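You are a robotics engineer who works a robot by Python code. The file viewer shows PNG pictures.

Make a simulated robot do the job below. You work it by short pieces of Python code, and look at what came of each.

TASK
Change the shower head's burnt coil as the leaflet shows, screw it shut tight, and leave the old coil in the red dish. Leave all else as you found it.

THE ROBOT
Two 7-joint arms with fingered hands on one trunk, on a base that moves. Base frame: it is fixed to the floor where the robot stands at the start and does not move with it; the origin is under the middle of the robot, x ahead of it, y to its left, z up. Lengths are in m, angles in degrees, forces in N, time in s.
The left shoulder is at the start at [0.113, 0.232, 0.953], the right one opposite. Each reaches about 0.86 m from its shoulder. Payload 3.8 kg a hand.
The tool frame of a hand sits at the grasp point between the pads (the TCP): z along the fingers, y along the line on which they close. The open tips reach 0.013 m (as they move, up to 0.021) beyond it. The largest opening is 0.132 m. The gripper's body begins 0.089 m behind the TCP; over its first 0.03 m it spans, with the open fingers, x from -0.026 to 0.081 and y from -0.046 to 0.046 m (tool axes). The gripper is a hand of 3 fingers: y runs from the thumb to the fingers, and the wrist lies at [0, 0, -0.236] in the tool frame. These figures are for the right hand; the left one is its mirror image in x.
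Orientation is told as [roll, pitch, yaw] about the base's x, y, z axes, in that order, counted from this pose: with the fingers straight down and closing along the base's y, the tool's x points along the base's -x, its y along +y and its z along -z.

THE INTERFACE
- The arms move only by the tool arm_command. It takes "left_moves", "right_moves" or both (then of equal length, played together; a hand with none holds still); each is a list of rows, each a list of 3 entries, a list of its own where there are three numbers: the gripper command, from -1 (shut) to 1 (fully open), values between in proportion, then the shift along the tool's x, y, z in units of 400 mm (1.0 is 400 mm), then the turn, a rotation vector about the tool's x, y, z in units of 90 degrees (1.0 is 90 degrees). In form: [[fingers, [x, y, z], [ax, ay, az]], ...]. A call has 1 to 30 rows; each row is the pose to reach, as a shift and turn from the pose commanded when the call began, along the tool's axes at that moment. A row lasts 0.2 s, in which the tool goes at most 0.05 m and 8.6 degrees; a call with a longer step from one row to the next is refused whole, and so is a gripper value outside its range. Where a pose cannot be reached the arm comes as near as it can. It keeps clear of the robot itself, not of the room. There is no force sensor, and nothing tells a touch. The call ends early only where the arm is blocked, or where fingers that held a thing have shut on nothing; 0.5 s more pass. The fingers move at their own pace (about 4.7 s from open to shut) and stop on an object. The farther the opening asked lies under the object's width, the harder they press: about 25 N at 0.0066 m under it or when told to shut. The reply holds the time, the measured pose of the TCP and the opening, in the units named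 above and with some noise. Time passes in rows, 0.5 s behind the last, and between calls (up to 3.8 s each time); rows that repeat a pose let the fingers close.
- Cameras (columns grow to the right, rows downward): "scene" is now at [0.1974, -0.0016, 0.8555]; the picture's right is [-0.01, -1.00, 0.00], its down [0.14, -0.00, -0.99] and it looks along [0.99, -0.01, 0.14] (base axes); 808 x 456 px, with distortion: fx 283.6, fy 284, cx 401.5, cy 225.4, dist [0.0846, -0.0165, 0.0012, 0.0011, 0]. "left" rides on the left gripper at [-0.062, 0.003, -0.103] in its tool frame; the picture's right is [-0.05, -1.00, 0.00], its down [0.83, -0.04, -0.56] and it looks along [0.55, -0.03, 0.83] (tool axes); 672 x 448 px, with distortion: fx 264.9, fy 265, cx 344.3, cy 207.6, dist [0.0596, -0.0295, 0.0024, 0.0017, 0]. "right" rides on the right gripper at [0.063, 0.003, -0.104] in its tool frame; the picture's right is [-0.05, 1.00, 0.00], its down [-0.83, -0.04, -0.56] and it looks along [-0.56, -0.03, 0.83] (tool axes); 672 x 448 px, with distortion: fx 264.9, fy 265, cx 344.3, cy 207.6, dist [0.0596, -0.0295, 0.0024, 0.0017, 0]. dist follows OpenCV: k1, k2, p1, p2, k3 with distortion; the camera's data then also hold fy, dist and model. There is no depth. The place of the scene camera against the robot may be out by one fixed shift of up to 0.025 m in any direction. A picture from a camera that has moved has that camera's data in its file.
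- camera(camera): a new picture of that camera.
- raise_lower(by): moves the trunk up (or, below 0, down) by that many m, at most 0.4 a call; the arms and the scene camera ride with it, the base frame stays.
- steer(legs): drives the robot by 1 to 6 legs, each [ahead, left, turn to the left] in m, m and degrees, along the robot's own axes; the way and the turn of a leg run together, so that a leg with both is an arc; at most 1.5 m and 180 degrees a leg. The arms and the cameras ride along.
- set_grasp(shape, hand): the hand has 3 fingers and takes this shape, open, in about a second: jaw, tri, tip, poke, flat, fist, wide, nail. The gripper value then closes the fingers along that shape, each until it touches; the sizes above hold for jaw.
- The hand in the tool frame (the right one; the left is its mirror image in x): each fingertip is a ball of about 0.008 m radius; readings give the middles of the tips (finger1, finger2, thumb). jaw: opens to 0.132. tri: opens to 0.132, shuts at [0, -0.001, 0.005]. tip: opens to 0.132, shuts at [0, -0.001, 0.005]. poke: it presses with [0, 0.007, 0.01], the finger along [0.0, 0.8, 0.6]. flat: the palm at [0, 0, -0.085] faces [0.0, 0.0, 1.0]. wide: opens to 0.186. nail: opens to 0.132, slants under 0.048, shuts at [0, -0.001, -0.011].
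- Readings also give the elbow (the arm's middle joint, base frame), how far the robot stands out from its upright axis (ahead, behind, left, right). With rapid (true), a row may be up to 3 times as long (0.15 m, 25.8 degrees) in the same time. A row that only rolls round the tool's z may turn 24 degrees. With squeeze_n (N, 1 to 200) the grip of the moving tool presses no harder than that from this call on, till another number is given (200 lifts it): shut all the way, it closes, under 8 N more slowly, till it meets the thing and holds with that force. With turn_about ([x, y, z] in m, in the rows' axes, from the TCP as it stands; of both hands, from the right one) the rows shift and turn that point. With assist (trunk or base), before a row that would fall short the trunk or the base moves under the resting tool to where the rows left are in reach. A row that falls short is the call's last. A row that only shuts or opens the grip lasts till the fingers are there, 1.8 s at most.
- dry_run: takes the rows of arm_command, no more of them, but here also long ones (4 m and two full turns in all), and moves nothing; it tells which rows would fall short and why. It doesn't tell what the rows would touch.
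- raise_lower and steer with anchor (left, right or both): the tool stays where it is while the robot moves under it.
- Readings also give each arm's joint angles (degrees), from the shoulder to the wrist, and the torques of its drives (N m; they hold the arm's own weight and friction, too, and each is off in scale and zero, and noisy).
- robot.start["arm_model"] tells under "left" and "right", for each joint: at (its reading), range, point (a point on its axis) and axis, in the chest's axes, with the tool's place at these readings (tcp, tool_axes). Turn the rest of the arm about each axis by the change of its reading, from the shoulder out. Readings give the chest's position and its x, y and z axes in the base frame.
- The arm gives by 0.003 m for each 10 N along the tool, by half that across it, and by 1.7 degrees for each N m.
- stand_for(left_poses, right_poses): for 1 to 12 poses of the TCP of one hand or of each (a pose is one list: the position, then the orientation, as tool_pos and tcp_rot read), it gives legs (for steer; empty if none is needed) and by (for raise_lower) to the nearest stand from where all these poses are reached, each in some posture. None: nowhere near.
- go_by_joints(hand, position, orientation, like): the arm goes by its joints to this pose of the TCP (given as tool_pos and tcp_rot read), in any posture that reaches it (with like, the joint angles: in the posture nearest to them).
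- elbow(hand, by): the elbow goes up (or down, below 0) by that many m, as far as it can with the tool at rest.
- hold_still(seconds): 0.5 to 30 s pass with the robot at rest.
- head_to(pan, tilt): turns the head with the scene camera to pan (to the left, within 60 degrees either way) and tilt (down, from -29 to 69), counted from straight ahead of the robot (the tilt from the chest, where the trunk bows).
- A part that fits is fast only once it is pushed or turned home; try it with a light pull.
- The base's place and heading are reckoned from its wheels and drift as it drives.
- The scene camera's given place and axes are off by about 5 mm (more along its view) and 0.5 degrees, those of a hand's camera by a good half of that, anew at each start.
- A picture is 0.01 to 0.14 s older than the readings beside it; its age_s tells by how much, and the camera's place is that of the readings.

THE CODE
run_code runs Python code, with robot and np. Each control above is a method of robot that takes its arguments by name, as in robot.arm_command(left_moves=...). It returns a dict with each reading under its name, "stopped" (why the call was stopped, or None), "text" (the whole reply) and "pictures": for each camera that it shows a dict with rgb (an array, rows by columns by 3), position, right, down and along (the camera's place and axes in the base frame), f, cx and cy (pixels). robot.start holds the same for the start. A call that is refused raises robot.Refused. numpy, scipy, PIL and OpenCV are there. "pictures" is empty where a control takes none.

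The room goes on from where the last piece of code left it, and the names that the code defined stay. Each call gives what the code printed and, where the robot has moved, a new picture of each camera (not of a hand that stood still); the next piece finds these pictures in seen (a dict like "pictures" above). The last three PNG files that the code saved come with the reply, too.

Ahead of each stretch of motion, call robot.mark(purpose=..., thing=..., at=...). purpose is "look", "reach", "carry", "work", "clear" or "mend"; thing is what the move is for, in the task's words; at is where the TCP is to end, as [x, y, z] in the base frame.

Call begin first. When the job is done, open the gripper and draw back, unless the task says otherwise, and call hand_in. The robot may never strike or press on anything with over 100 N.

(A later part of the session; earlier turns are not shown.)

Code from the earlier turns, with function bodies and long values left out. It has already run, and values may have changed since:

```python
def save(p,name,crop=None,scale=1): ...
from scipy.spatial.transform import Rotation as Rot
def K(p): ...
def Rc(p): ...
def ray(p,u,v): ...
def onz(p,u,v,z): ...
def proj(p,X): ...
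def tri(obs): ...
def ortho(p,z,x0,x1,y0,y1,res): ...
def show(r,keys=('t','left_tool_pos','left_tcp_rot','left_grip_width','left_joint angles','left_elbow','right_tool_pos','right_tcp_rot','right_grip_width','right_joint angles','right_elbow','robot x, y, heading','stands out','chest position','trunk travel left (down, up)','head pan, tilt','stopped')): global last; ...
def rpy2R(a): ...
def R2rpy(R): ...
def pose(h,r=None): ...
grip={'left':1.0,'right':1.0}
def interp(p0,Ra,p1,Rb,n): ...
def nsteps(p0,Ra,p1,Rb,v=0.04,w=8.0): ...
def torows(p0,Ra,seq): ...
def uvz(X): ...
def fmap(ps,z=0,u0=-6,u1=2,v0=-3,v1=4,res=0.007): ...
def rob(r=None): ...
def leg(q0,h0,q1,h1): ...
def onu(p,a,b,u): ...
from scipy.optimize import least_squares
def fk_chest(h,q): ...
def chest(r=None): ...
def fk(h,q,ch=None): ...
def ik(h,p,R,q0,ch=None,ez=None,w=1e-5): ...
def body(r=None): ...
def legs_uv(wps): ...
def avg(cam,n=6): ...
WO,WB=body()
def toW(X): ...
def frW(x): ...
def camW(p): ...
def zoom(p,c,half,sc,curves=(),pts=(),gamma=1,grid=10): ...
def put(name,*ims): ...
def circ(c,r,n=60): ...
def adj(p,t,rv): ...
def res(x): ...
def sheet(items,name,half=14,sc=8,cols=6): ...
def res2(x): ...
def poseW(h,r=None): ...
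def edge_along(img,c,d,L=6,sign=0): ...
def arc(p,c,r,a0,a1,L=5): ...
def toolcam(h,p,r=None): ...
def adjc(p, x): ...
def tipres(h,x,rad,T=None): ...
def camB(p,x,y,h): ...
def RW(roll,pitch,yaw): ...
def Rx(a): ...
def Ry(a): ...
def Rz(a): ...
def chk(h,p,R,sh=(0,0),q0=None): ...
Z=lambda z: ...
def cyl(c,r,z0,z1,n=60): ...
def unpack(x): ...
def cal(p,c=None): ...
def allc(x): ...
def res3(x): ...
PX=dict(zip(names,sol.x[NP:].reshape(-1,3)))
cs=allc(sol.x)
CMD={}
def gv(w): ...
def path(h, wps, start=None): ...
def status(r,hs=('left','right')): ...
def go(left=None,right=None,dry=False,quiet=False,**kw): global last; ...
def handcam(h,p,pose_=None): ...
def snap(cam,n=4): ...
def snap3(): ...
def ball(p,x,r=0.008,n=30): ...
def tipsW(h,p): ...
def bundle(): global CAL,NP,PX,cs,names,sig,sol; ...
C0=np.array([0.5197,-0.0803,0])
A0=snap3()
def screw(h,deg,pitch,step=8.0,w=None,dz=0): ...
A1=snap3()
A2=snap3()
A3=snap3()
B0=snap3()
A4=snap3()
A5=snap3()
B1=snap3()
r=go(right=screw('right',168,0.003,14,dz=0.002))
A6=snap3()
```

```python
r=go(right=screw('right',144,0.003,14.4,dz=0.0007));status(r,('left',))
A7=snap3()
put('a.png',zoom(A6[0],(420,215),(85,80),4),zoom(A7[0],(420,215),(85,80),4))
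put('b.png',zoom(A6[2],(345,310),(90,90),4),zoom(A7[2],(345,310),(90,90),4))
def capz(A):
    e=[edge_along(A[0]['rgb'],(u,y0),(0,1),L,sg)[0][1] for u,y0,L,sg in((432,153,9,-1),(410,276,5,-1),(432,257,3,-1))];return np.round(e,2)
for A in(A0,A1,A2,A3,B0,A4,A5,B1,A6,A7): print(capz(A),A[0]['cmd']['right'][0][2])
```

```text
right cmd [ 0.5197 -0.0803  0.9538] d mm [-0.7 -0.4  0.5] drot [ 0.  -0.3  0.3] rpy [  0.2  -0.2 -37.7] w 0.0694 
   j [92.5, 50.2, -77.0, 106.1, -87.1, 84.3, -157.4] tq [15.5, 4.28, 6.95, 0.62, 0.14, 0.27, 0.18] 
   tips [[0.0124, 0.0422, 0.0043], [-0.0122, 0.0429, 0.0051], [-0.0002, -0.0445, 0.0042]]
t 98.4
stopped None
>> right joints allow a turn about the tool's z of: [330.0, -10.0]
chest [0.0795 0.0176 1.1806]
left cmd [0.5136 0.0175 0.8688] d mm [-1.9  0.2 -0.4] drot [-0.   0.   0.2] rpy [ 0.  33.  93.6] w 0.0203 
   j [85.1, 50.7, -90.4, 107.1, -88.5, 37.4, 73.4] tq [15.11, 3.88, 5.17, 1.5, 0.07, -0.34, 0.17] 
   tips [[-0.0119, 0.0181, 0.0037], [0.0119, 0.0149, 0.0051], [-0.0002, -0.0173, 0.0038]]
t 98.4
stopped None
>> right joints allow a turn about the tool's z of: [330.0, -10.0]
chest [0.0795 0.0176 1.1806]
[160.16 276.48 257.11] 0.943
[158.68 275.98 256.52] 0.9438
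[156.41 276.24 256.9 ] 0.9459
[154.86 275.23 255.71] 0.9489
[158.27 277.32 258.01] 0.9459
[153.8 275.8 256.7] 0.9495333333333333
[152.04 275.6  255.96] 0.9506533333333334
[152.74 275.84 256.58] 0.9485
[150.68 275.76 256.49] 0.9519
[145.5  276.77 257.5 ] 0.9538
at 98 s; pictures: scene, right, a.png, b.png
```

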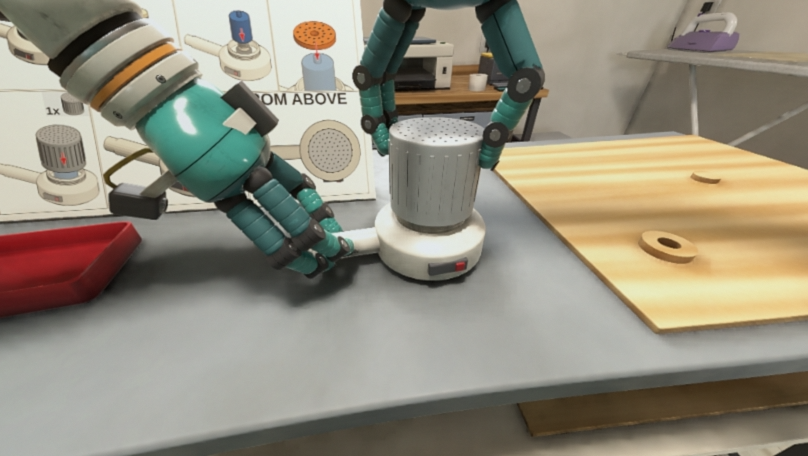

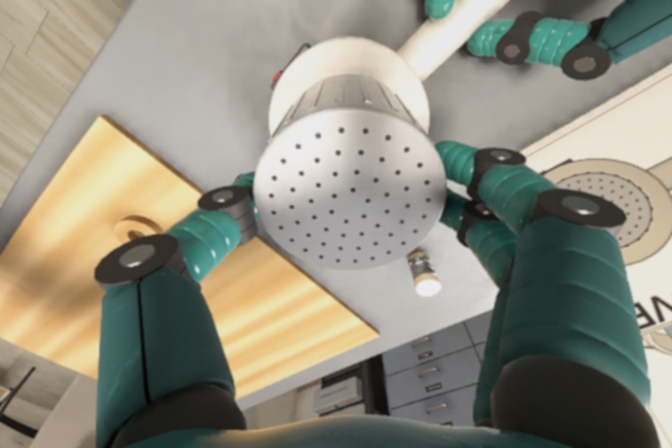

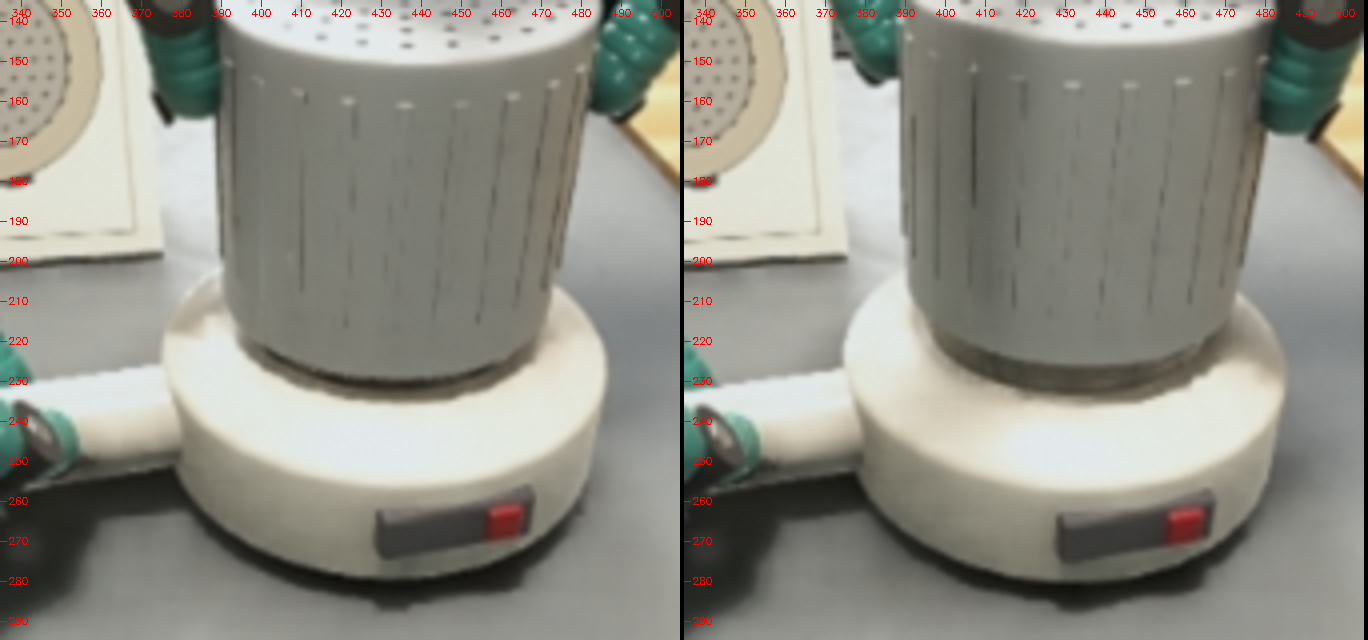

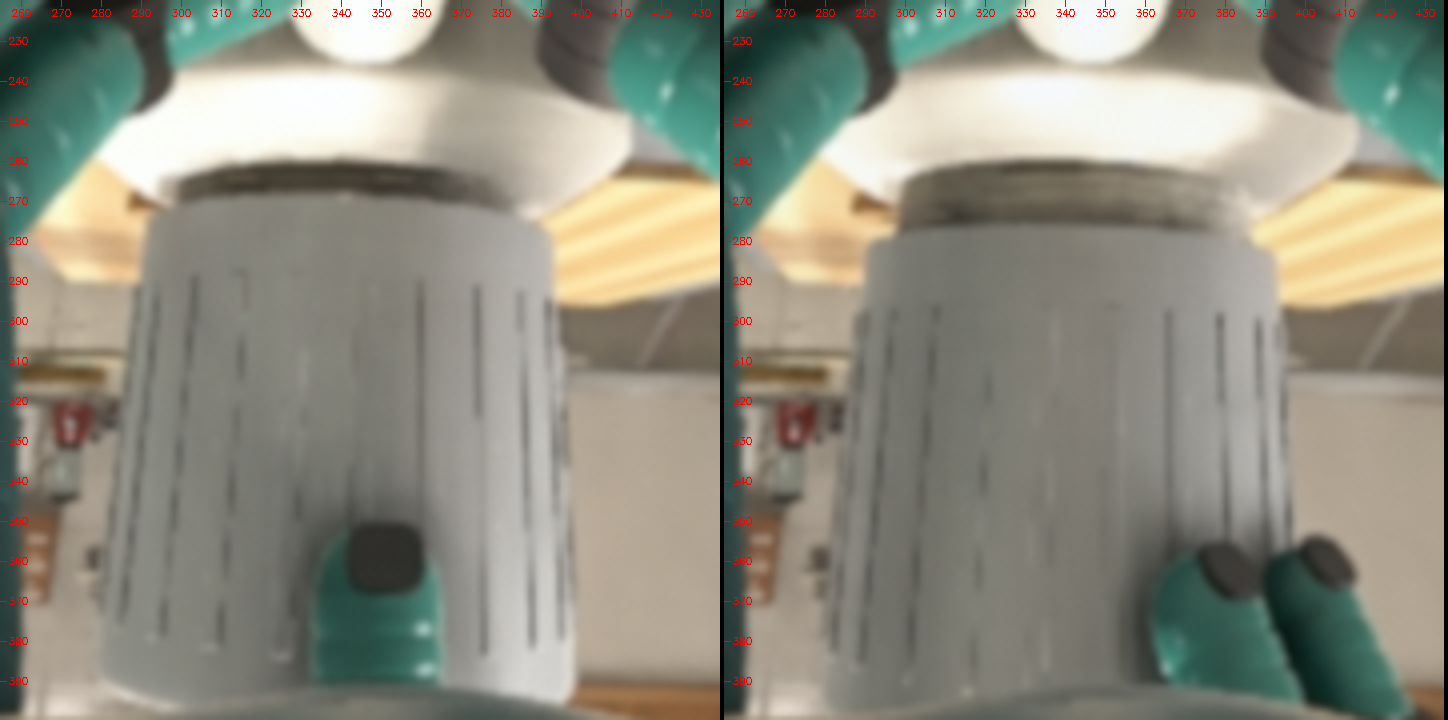

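```python
CAPP=np.array([0.596,-0.181,0])
robot.mark(purpose="carry",thing="shower head's cap",at=list(frW(CAPP+Z(0.903))))
r=go(right=path('right',[(C0+Z(0.966),None,None,0.006),(C0+Z(1.028),None,None,0.016)]))
A8=snap3()
a=cal(A8[0]);c=cal(A8[2])
cv=cyl(C0,0.039,1.028-0.056,1.028+0.013)
put('a.png',zoom(a,(430,160),(85,135),4,cv),zoom(c,(345,310),(90,90),5))
```

```text
right cmd [ 0.5197 -0.0803  1.028 ] d mm [-0.6  0.9 -2.1] drot [ 0.1 -0.2  0.2] rpy [  0.2  -0.1 -37.8] w 0.0694 
   j [98.5, 52.1, -72.3, 105.1, -79.8, 90.8, -158.0] tq [15.22, 4.66, 7.11, -0.31, 0.13, 0.16, 0.06] 
   tips [[0.0124, 0.0422, 0.0043], [-0.0122, 0.0429, 0.0051], [-0.0002, -0.0445, 0.0042]]
t 100.3
stopped None
>> right joints allow a turn about the tool's z of: [360.0, -10.0]
chest [0.08   0.0174 1.1806]
at 100 s; pictures: scene, right, a.png
```

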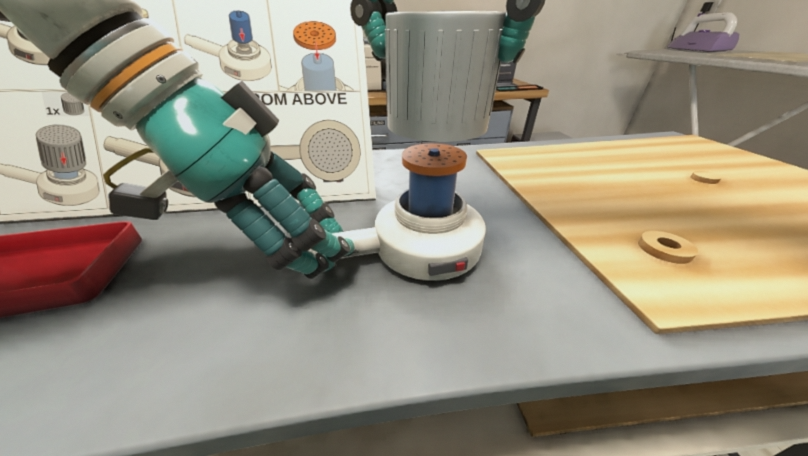

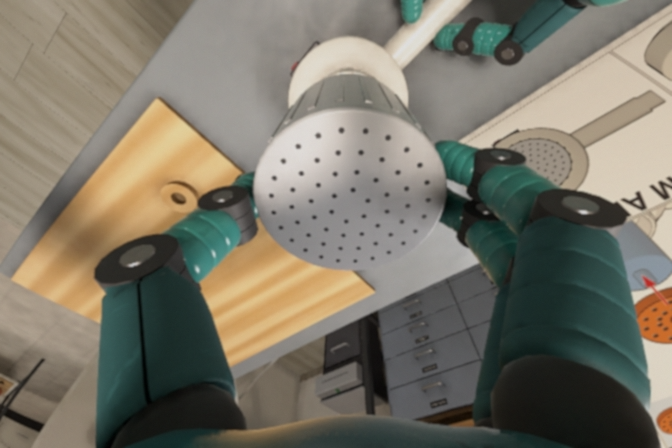

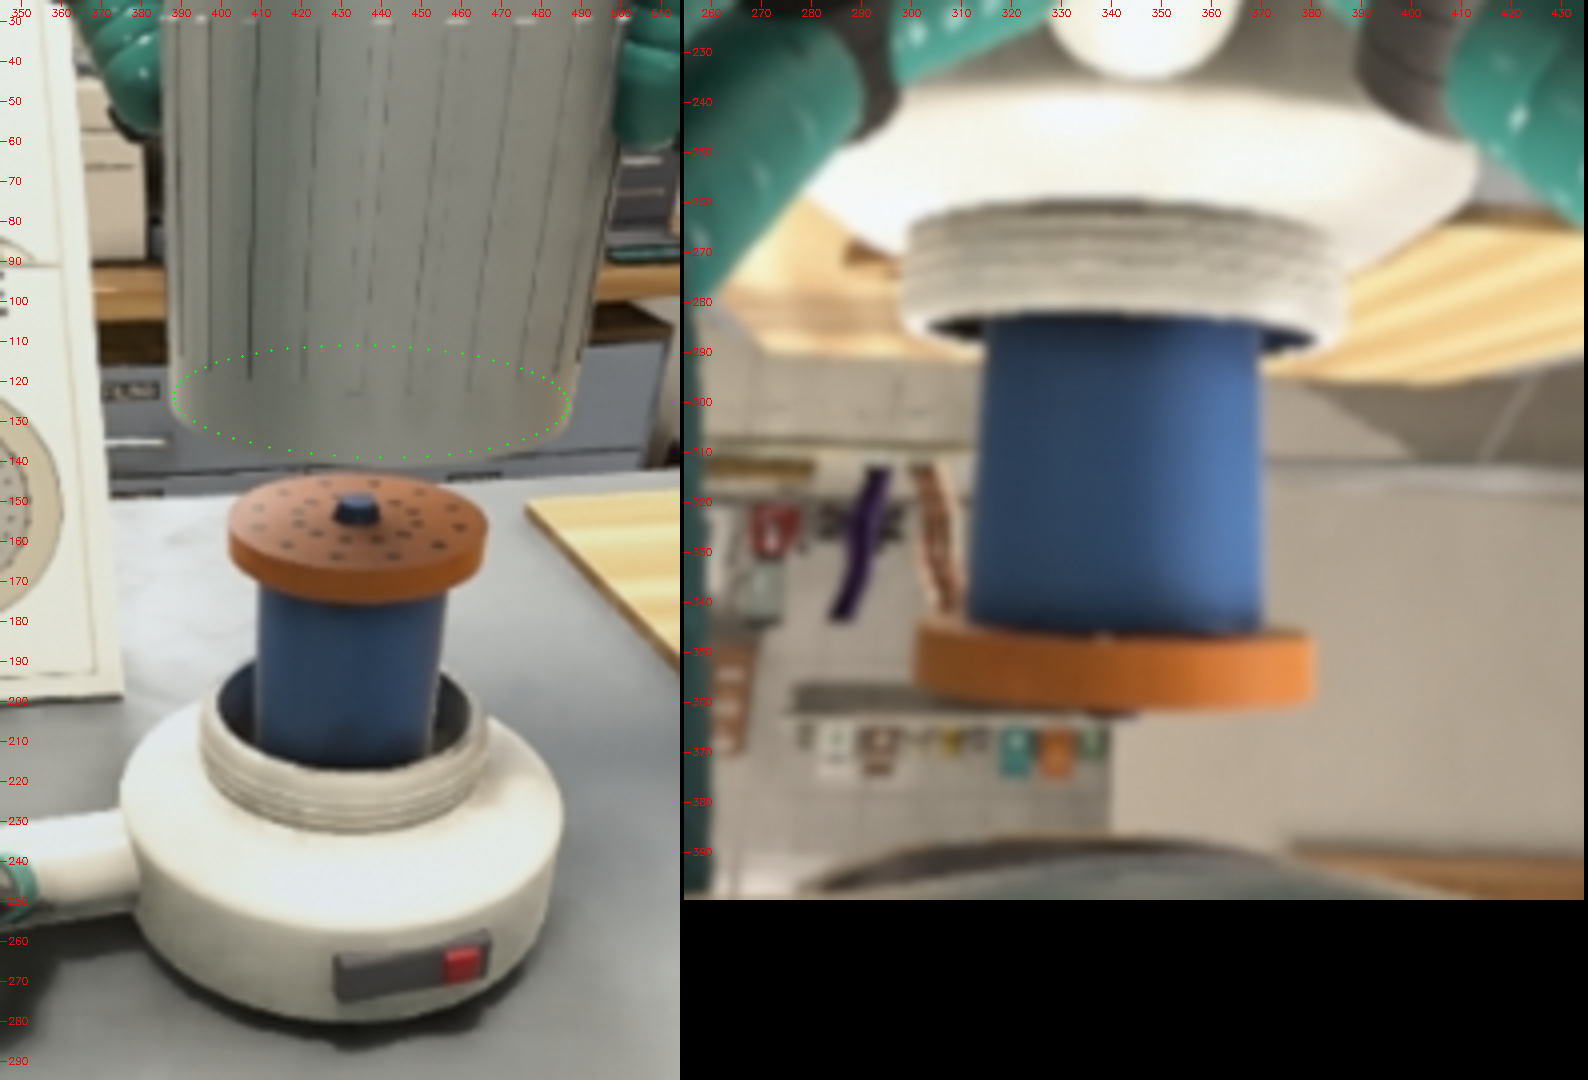

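```python
def YW(a): return RW(0,0,a)
def spline(h,pts,n,w=None,R1=None,yaw=None,start=None):
    # smooth Bezier path through control points, eased at its end
    p0,Ra=start or CMD[h];P_=np.array([p0]+[np.array(p,float) for p in pts]);g=grip[h] if w is None else gv(w)
    from math import comb
    t=np.linspace(0,1,400);m=len(P_)-1
    c=sum(comb(m,k)*((1-t)**(m-k)*t**k)[:,None]*P_[k] for k in range(m+1))
    sl=np.r_[0,np.cumsum(np.linalg.norm(np.diff(c,axis=0),axis=1))];sl/=sl[-1];out=[]
    for i in range(1,n+1):
        u=i/n;e=0.5*u+0.5*(3*u*u-2*u**3)
        p=np.array([np.interp(e,sl,c[:,k]) for k in range(3)])
        if yaw is not None: R=Rz(yaw*u)@Ra
        elif R1 is not None: R=Ra@Rot.from_rotvec(Rot.from_matrix(Ra.T@R1).as_rotvec()*u).as_matrix()
        else: R=Ra
        out.append((p,R,g))
    return out
def then(h,seq,wps):
    g0=grip[h];grip[h]=seq[-1][2];o=seq+path(h,wps,start=seq[-1][:2]);grip[h]=g0;return o
sq=spline('right',[CAPP+Z(1.04),CAPP+Z(1.0),CAPP+Z(0.915)],10,yaw=-80)
sq=then('right',sq,[(CAPP+Z(0.9035),None,None,0.004)])
r=go(right=sq)
A9=snap3()
a=cal(A9[0]);b=cal(A9[1])
cv=cyl(CAPP,0.039,0.846,0.9165)
put('a.png',zoom(a,(495,165),(65,65),6,cv),zoom(b,(350,170),(120,120),3,cv))
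```

```text
right cmd [ 0.596  -0.181   0.9035] d mm [-1.2 -0.2  1.2] drot [ 0.  -0.1 -0.1] rpy [   0.1    0.1 -118.1] w 0.0693 
   j [87.0, 56.2, -80.8, 91.1, -88.3, 78.7, -99.2] tq [15.35, 4.64, 6.54, -0.01, -0.04, 0.02, 0.09] 
   tips [[0.0124, 0.0422, 0.0043], [-0.0122, 0.0429, 0.0051], [-0.0002, -0.0445, 0.0042]]
t 103.2
stopped None
>> right joints allow a turn about the tool's z of: [270.0, -70.0]
chest [0.0792 0.0164 1.1804]
at 103 s; pictures: scene, right, a.png
```

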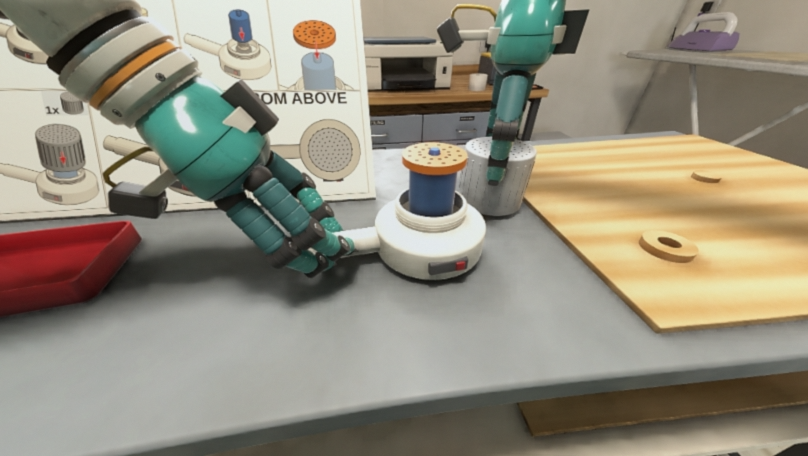

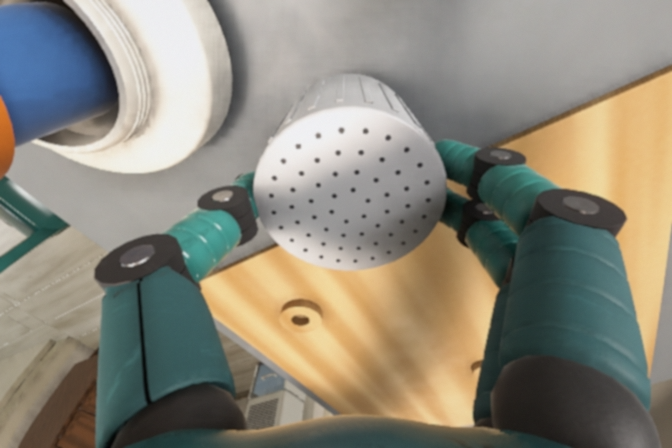

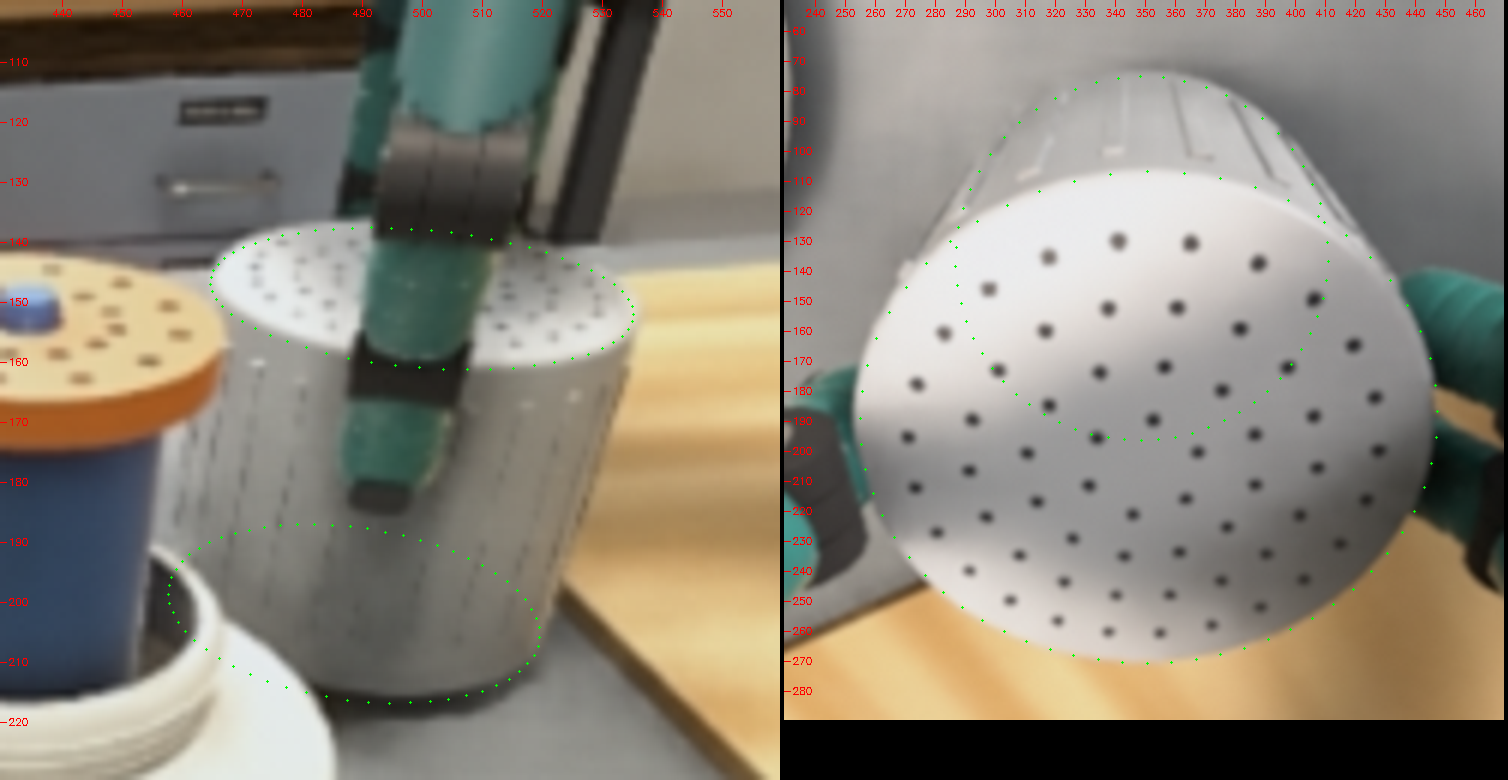

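```python
def samples(p,c,r,spec):
    # spec: ('arc',z,a0,a1) angles from the direction toward the camera; ('side',z0,z1,+-1)
    d=p['position'][:2]-np.asarray(c[:2]);a0=np.arctan2(d[1],d[0])
    if spec[0]=='arc':
        a=a0+np.radians(np.linspace(spec[2],spec[3],max(3,int(abs(spec[3]-spec[2])/10)+1)))
        X=np.stack([c[0]+r*np.cos(a),c[1]+r*np.sin(a),spec[1]+0*a],1);T=np.stack([-np.sin(a),np.cos(a),0*a],1)
    else:
        a=a0+spec[3]*np.arccos(r/np.linalg.norm(d));z=np.linspace(spec[1],spec[2],7)
        X=np.stack([c[0]+r*np.cos(a)+0*z,c[1]+r*np.sin(a)+0*z,z],1);T=np.tile([0,0,1.],(7,1))
    uv=proj(p,X);t=proj(p,X+1e-4*T)-uv;t/=np.linalg.norm(t,axis=1)[:,None]
    return uv,np.stack([t[:,1],-t[:,0]],1),X
def efit(model,x0,sg=None,Ls=(4,2.5,2)):
    x=np.array(x0,float);sg=np.full(len(x),0.01) if sg is None else np.array(sg)
    for L in Ls:
        E=[]
        for m in model(x):
            uv,n,_=samples(*m);E.append((np.array([edge_along(m[0]['rgb'],a,b,L)[0] for a,b in zip(uv,n)]),n))
        f=lambda y:np.concatenate([((samples(*m)[0]-e)*n).sum(1)/0.4 for m,(e,n) in zip(model(y),E)]+[(y-x0)/sg])
        so=least_squares(f,x,loss='cauchy',x_scale=0.001);x=so.x
    print('fit',x,'med px',np.median(np.abs(so.fun))*0.4)
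    return x
a,b,c=[cal(p) for p in A9]
def mdisc(x): return [(a,x,x[2],('arc',x[3],-170,170)),(a,x,x[2],('arc',x[4],-70,70)),(c,x,x[2],('arc',x[3],-60,60)),(c,x,x[2],('arc',x[4],-60,60))]+[(c,x,x[2],('side',x[4]+.002,x[3]-.002,s_)) for s_ in(1,-1)]
print(tri([(a,434,149.5),(c,341,362)]))
xd=efit(mdisc,[0.520,-0.080,0.028,0.945,0.937])
def mslv(x): return [(p,x,x[2],('side',0.905,0.928,s_)) for p in(a,c) for s_ in(1,-1)]
xs=efit(mslv,[0.520,-0.080,0.021])
def mneck(x): return [(p,x,x[2],('side',0.890,0.897,s_)) for p in(c,) for s_ in(1,-1)]+[(a,x,x[3],('arc',x[4],-120,120))]+[(c,x,x[3]+0.002,('arc',x[4],-60,60))]
xn=efit(mneck,[0.520,-0.080,0.034,0.030,0.899])
cv=cyl(xd,xd[2],xd[3],xd[4])+cyl(xs,xs[2],0.9,xd[4])+cyl(xd,0.005,xd[3],xd[3]+0.004,16)+[circ([xn[0],xn[1],xn[4]],xn[3])]
put('a.png',zoom(a,(432,190),(50,55),8,cv),zoom(c,(342,315),(55,62),7,cv))
```

```text
(array([ 0.5213, -0.0804,  0.9489]), [array([-0. , -0.1]), array([-0.1, -0.2])])
code47:11: RuntimeWarning: invalid value encountered in divide
  uv=proj(p,X);t=proj(p,X+1e-4*T)-uv;t/=np.linalg.norm(t,axis=1)[:,None]
fit [ 0.5209 -0.0806  0.028   0.9458  0.9385] med px 0.20630910807510838
fit [ 0.5209 -0.0804  0.0215] med px 0.25734053403886553
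fit [ 0.5206 -0.0802  0.0351  0.03    0.8999] med px 0.06995991911513143
at 103 s; pictures: a.png
```

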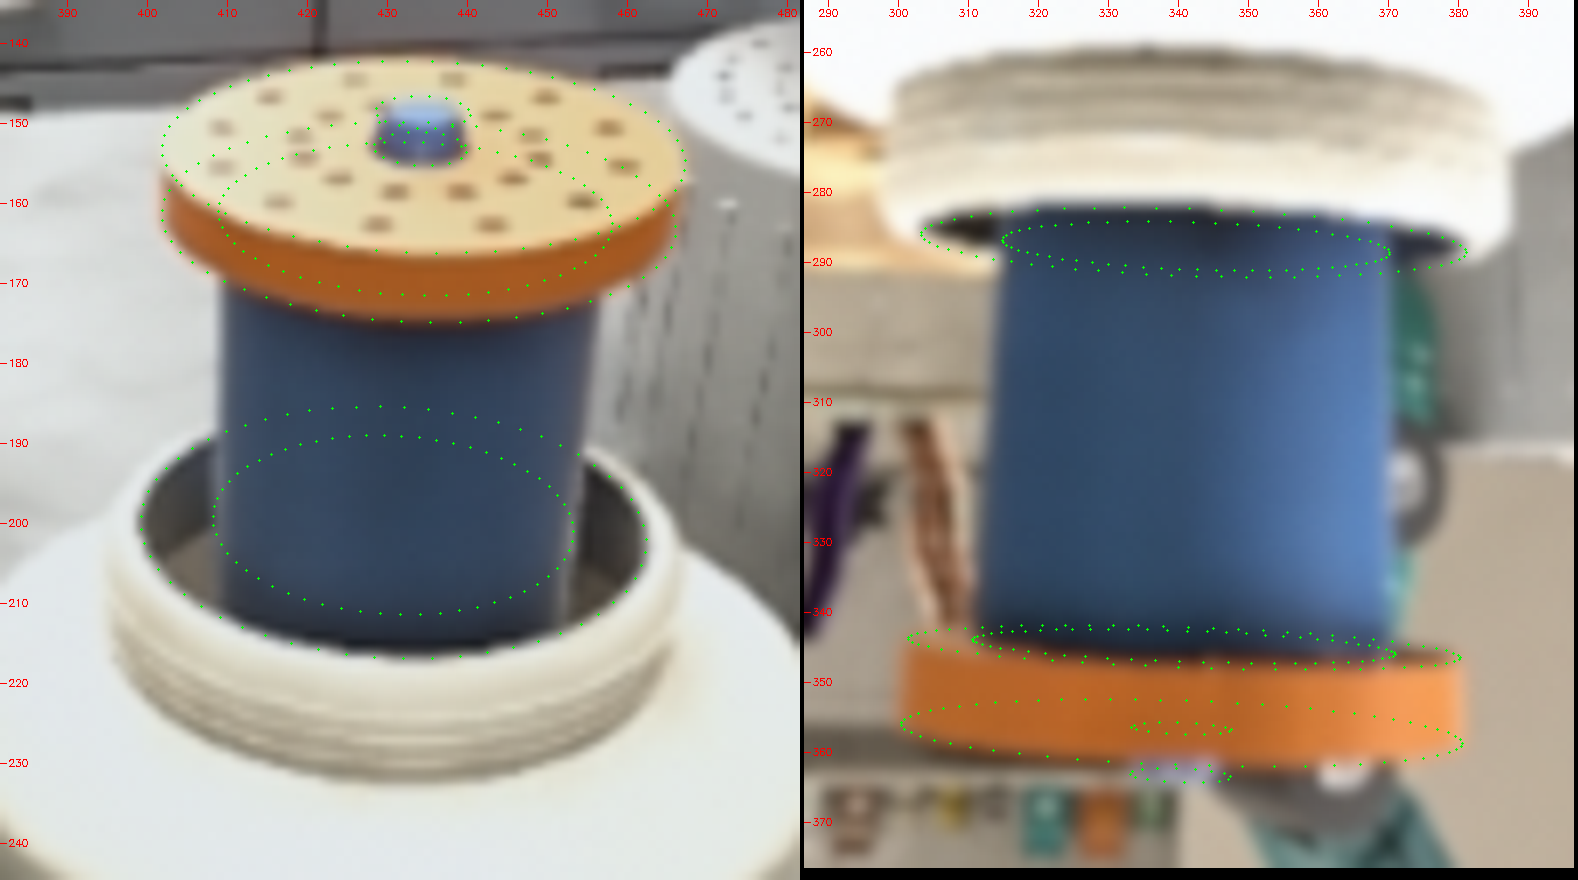

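```python
r=go(right=path('right',[(CAPP+Z(0.9025),None,None),(None,None,0.092)]),quiet=True)
C0=np.array([0.5205,-0.0803,0])
robot.mark(purpose="reach",thing="orange disc",at=list(frW(C0+Z(0.9505))))
sq=path('right',[(CAPP+Z(0.94),None,None,0.019)])
sq+=spline('right',[CAPP+Z(1.0),C0+Z(1.02),C0+Z(0.965)],9,w=0.076,yaw=-62,start=sq[-1][:2])
sq=then('right',sq,[(C0+Z(0.9505),None,None,0.0075)])
r=go(right=sq)
A10=snap3()
a,b,c=[cal(p) for p in A10]
tp=tipsW('right',a)
put('a.png',zoom(a,(434,160),(70,55),6,cv+[ball(a,x) for x in tp]),zoom(c,(342,335),(55,55),6,cv+[ball(c,x) for x in tp]))
put('b.png',zoom(b,(350,170),(130,90),5,cv+[ball(b,x) for x in tp]))
```

```text
right cmd [ 0.5205 -0.0803  0.9505] d mm [ 0.1  1.3 -0.9] drot [ 0.2 -0.2  0.2] rpy [  -0.2    0.2 -179.8] w 0.0755 
   j [96.5, 50.6, -82.8, 106.1, -84.9, 80.0, -15.5] tq [15.04, 3.53, 6.42, 0.23, -0.02, 0.06, 0.08] 
   tips [[0.0123, 0.045, 0.0046], [-0.0111, 0.0461, 0.0046], [-0.0002, -0.0474, 0.0039]]
t 107.7
stopped None
>> right joints allow a turn about the tool's z of: [190.0, -150.0]
chest [0.0787 0.0163 1.1808]
at 108 s; pictures: scene, right, a.png, b.png
```

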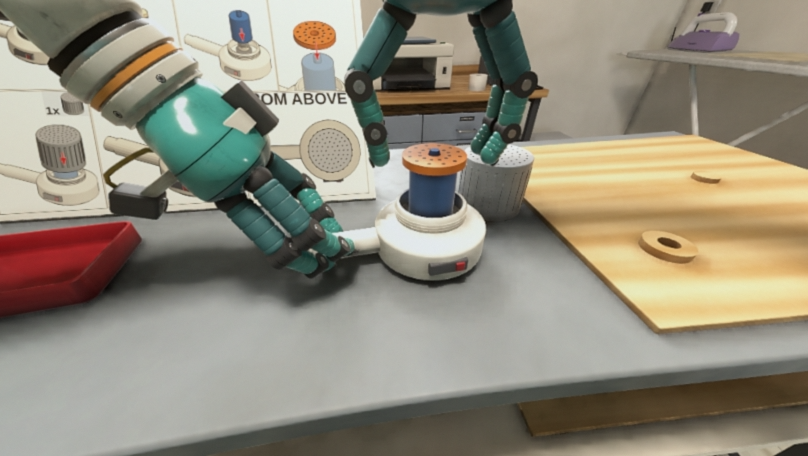

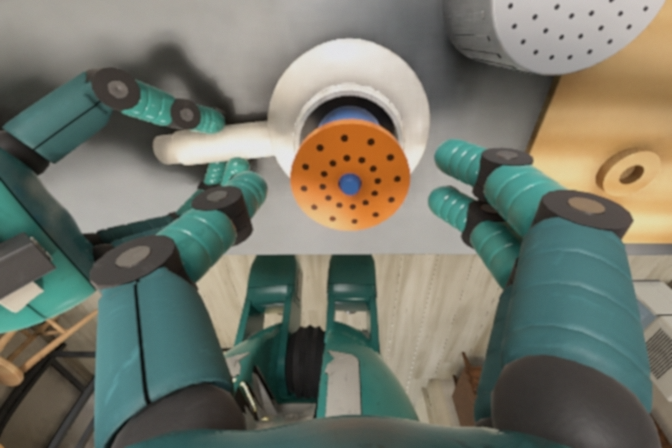

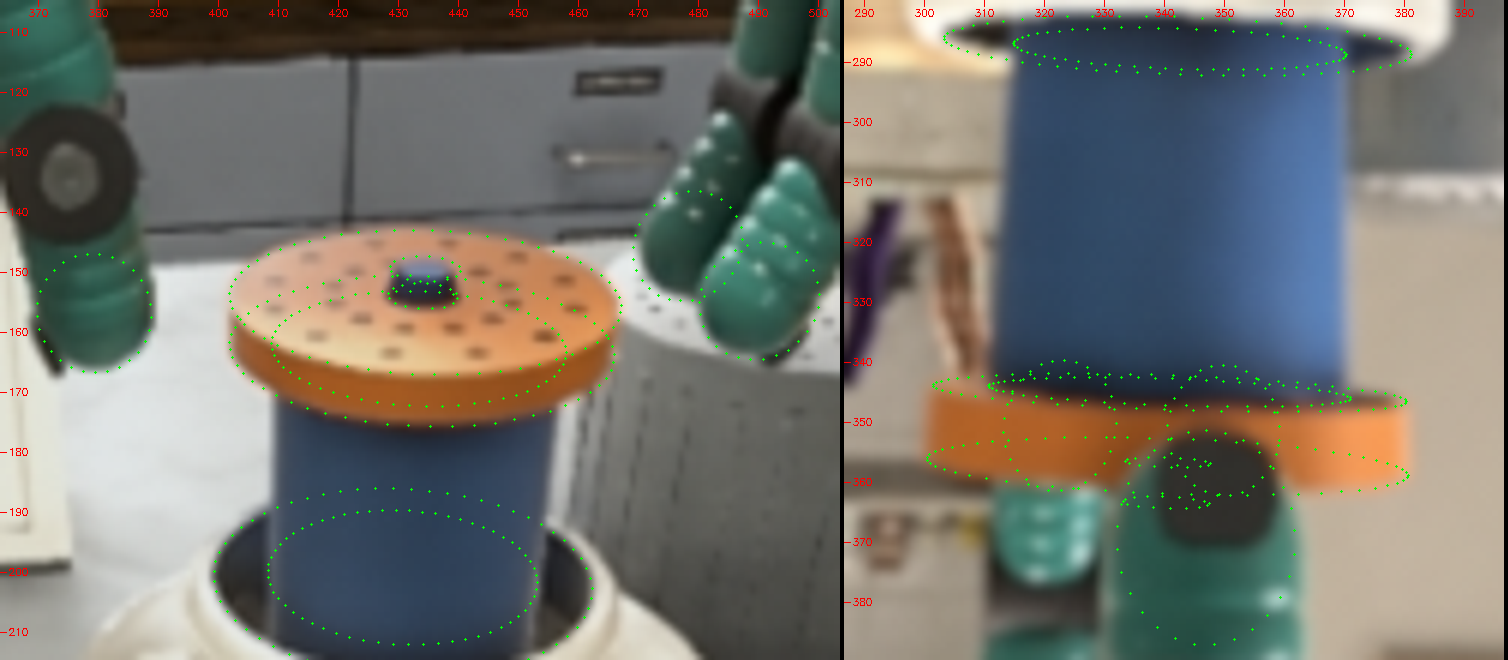

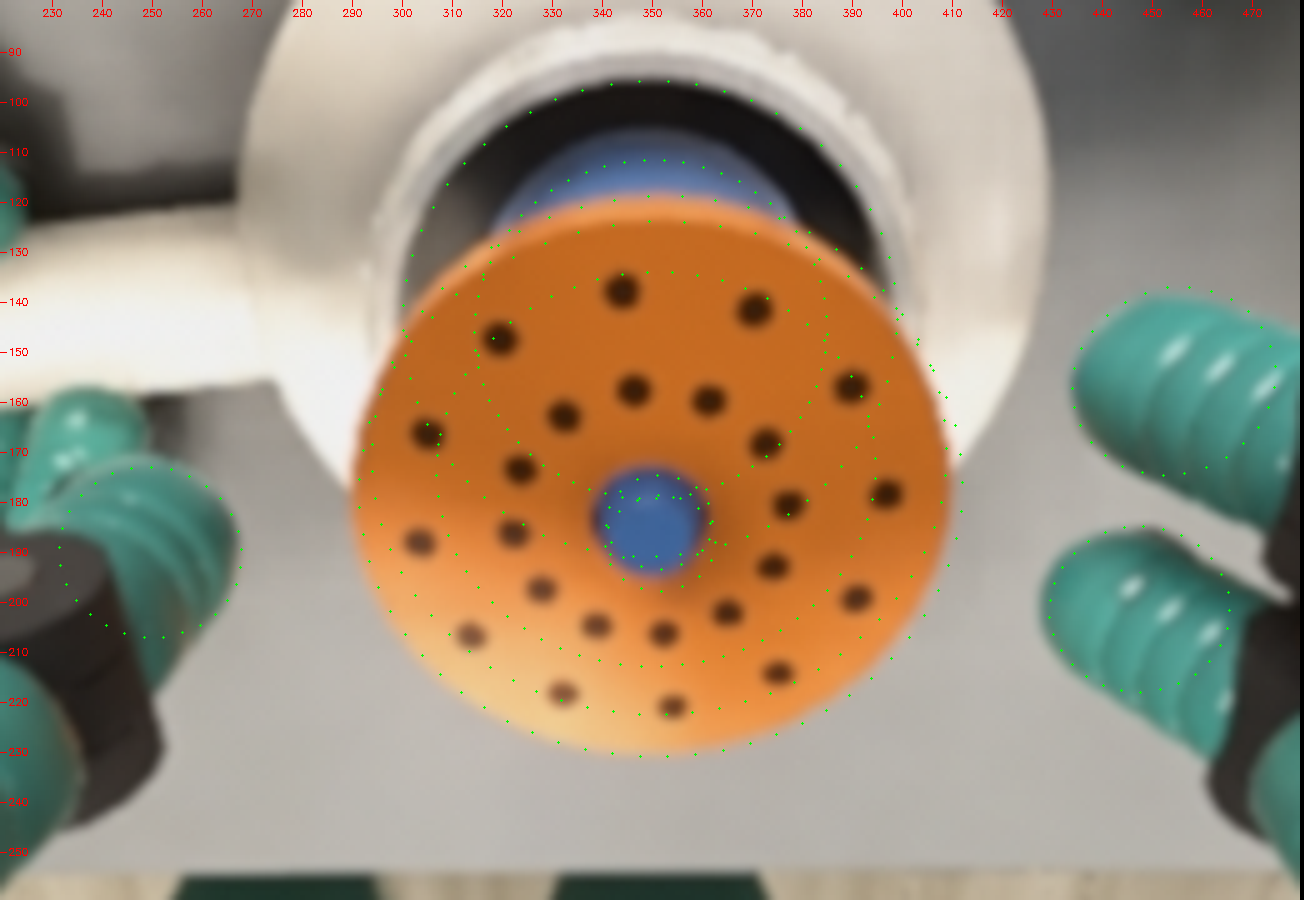

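```python
r=go(right=path('right',[(C0+Z(0.9497),None,None),(None,None,0)]),squeeze_n=12)
D0=snap3()
DISCP=np.array([0.44,-0.165,0])
robot.mark(purpose="carry",thing="orange disc",at=list(frW(DISCP+Z(0.858))))
r=go(right=path('right',[(C0+Z(0.958),None,None,0.004),(C0+Z(0.975),None,None,0.009)]))
D1=snap3()
put('a.png',zoom(D0[0],(434,160),(70,70),5),zoom(D1[0],(434,160),(70,70),5))
put('b.png',zoom(D0[1],(350,170),(100,80),4),zoom(D1[1],(350,170),(100,80),4))
```

```text
right cmd [ 0.5205 -0.0803  0.9497] d mm [-0.1  1.2  1.2] drot [ 0.3 -0.2  0.3] rpy [  -0.3    0.2 -179.7] w 0.0468 
   j [96.4, 50.6, -82.8, 105.9, -84.9, 79.9, -15.7] tq [13.81, 4.29, 5.72, 0.15, 0.04, 0.29, 0.11] 
   tips [[0.0121, 0.0313, 0.0046], [-0.0117, 0.0315, 0.0055], [0.0002, -0.0329, 0.0036]]
t 109.5
stopped None
>> right joints allow a turn about the tool's z of: [190.0, -150.0]
chest [0.0794 0.017  1.1814]
SHORT
right cmd [ 0.519  -0.0794  0.9751] d mm [0. 0. 0.] drot [0. 0. 0.] rpy [  -0.3    0.3 -179.7] w 0.0267 
   j [98.4, 51.6, -81.1, 106.2, -82.5, 82.1, -15.9] tq [14.68, 4.24, 6.58, 0.04, 0.11, 0.26, 0.07] 
   tips [[0.0118, 0.0175, 0.0041], [-0.0114, 0.0186, 0.0045], [-0.0002, -0.0171, 0.0027]]
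t 110.8
stopped stopped in row 5 (right hand): the held thing left the tool; the commanded pose is now the measured one
>> right joints allow a turn about the tool's z of: [190.0, -150.0]
>> stopped in row 5 (right hand): the held thing left the tool; the commanded pose is now the measured one
chest [0.0794 0.017  1.1814]
Traceback (most recent call last):
  File "code49", line 6, in <module>
    r=go(right=path('right',[(C0+Z(0.958),None,None,0.004),(C0+Z(0.975),None,None,0.009)]))
  File "code34", line 36, in go
    if short: raise RuntimeError('call ended short')
              ^^^^^^^^^^^^^^^^^^^^^^^^^^^^^^^^^^^^^^
RuntimeError: call ended short
at 111 s; pictures: scene, right
```

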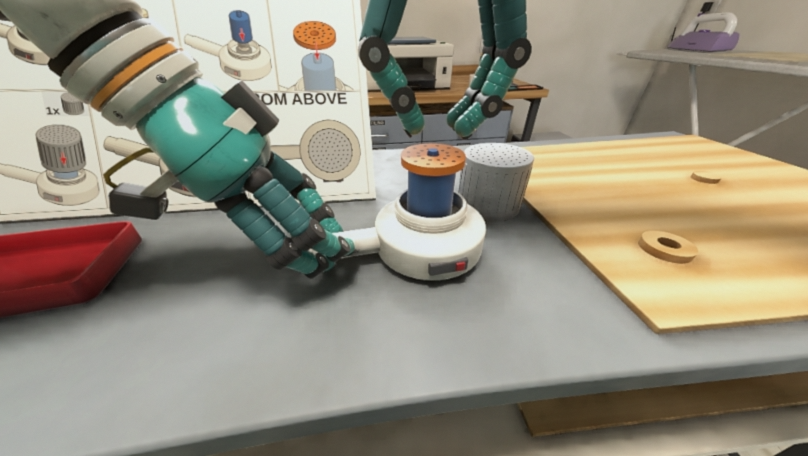

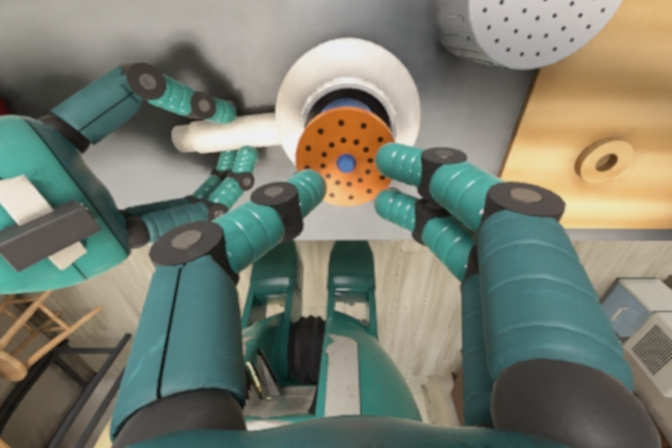

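```python
D1=snap3()
def reest(h,p):
    # best guess of the commanded pose after a stop
    pr,R=poseW(h);pf,Rf,_=fk(h,last[h+'_joint angles'])
    print('reading',pr,'fk',toW(pf),'cam',CMD[h][0]+p['dgiven'],R2rpy(R),R2rpy(WB.T@Rf),p['drot'])
reest('right',D1[1])
a,b,c=[cal(p) for p in D1]
xd=efit(mdisc,xd);xn=efit(mneck,xn)
cv=cyl(xd,xd[2],xd[3],xd[4])+[circ([xn[0],xn[1],xn[4]],xn[3])]
put('a.png',zoom(D0[0],(434,160),(60,50),6),zoom(D0[2],(342,345),(55,50),6))
put('b.png',zoom(D0[1],(350,170),(100,80),4),zoom(b,(350,150),(80,80),4,cv))
```

```text
reading [ 0.519  -0.0794  0.9751] fk [ 0.5191 -0.0802  0.9763] cam [ 0.5196 -0.0789  0.9753] [  -0.3    0.3 -179.7] [  -0.1703    0.2586 -179.7431] [-0.1613 -0.0174 -0.1608]
fit [ 0.5207 -0.0793  0.0279  0.9457  0.9384] med px 0.2537577386764693
fit [ 0.5206 -0.0802  0.0351  0.03    0.8999] med px 0.12152952329899105
at 112 s; pictures: a.png, b.png
```

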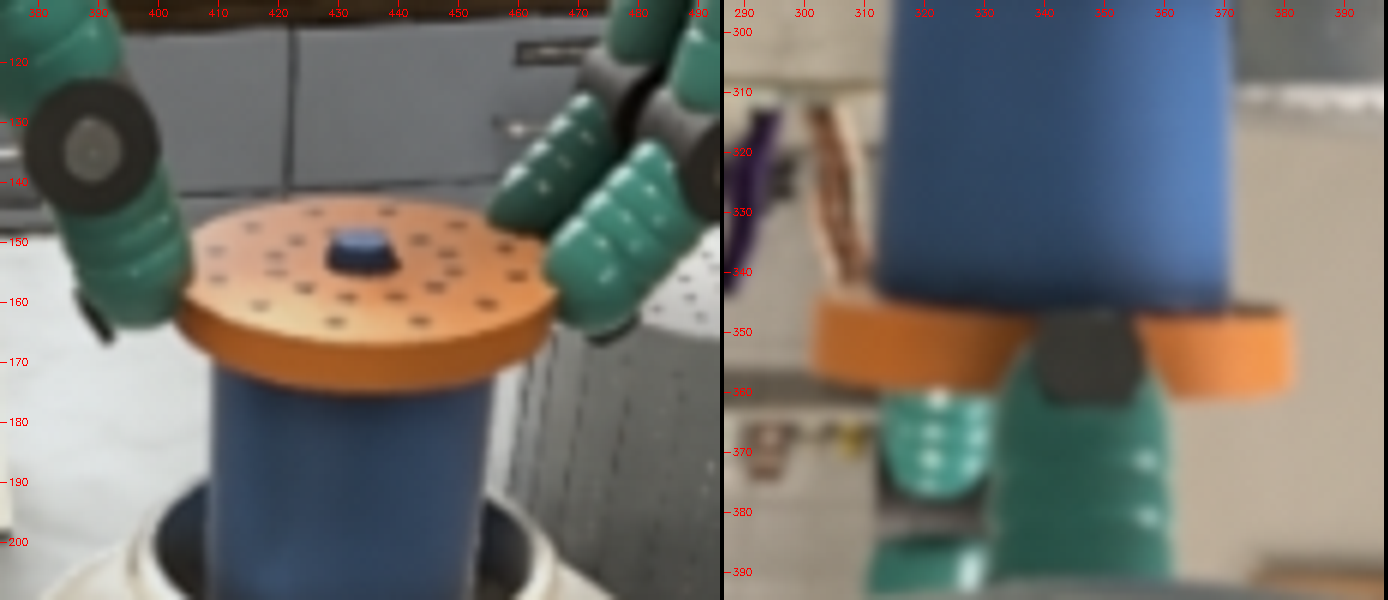

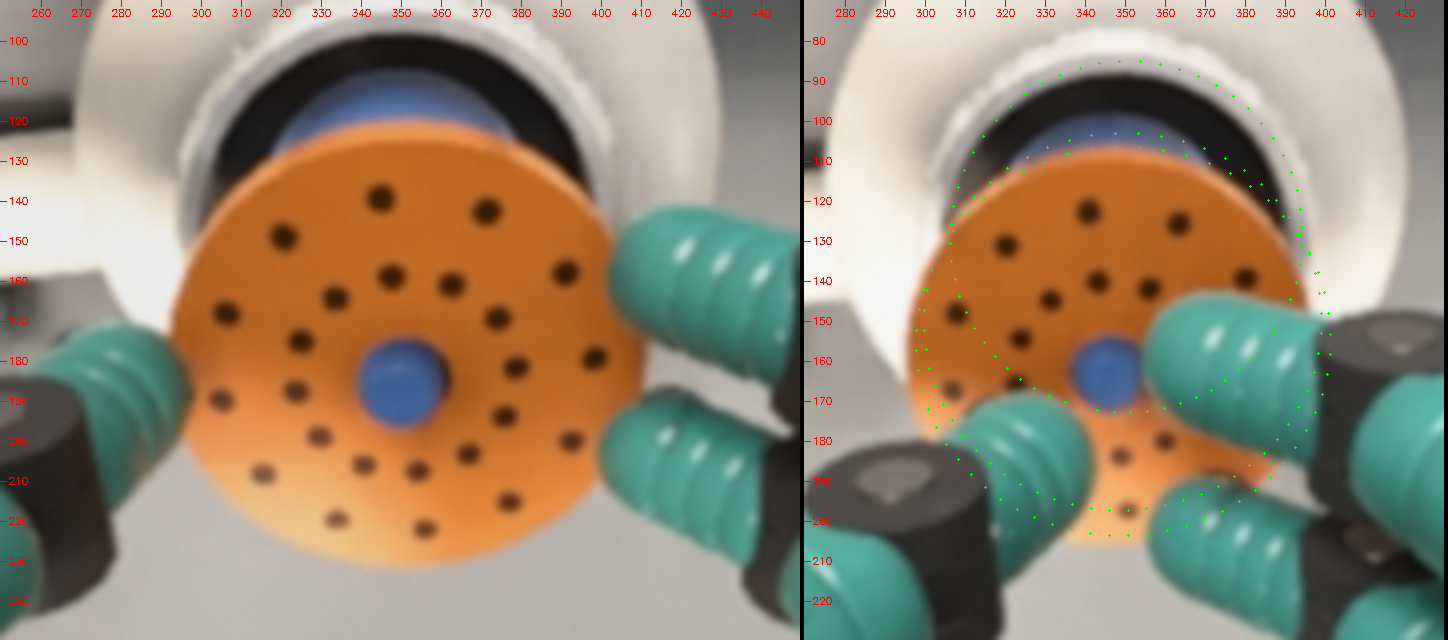

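```python
CMD['right']=(C0+Z(0.9755),YW(180))
d=ray(cs[3],656.3,332.6);o=cs[3]['position'];t=np.linalg.norm(PX['bc'][:2]-o[:2])/np.linalg.norm(d[:2]);print('board bottom',o+t*d)
robot.mark(purpose="mend",thing="orange disc",at=list(frW(C0+Z(0.9452))))
r=go(right=path('right',[(None,None,0.074),(C0+Z(0.9452),None,None,0.008),(None,None,0)]),squeeze_n=8)
D0=snap3()
put('a.png',zoom(D0[0],(434,160),(60,50),6),zoom(D0[2],(342,345),(55,50),6))
put('b.png',zoom(cal(D0[1]),(350,170),(100,80),5,cv))
```

```text
board bottom [ 0.3945 -0.2221  0.8433]
right cmd [ 0.5205 -0.0803  0.9452] d mm [-1.5  0.9 -2. ] drot [ 0.2 -0.2  0.3] rpy [  -0.2    0.2 -179.7] w 0.0477 
   j [95.6, 50.4, -82.7, 106.2, -85.8, 79.7, -15.4] tq [15.14, 3.77, 6.61, -0.01, 0.05, 0.09, 0.14] 
   tips [[0.0119, 0.0337, 0.0048], [-0.012, 0.0324, 0.0058], [0.0001, -0.0319, 0.0038]]
t 115.2
stopped None
>> right joints allow a turn about the tool's z of: [190.0, -150.0]
chest [0.0795 0.017  1.1814]
at 115 s; pictures: scene, right, a.png, b.png
```

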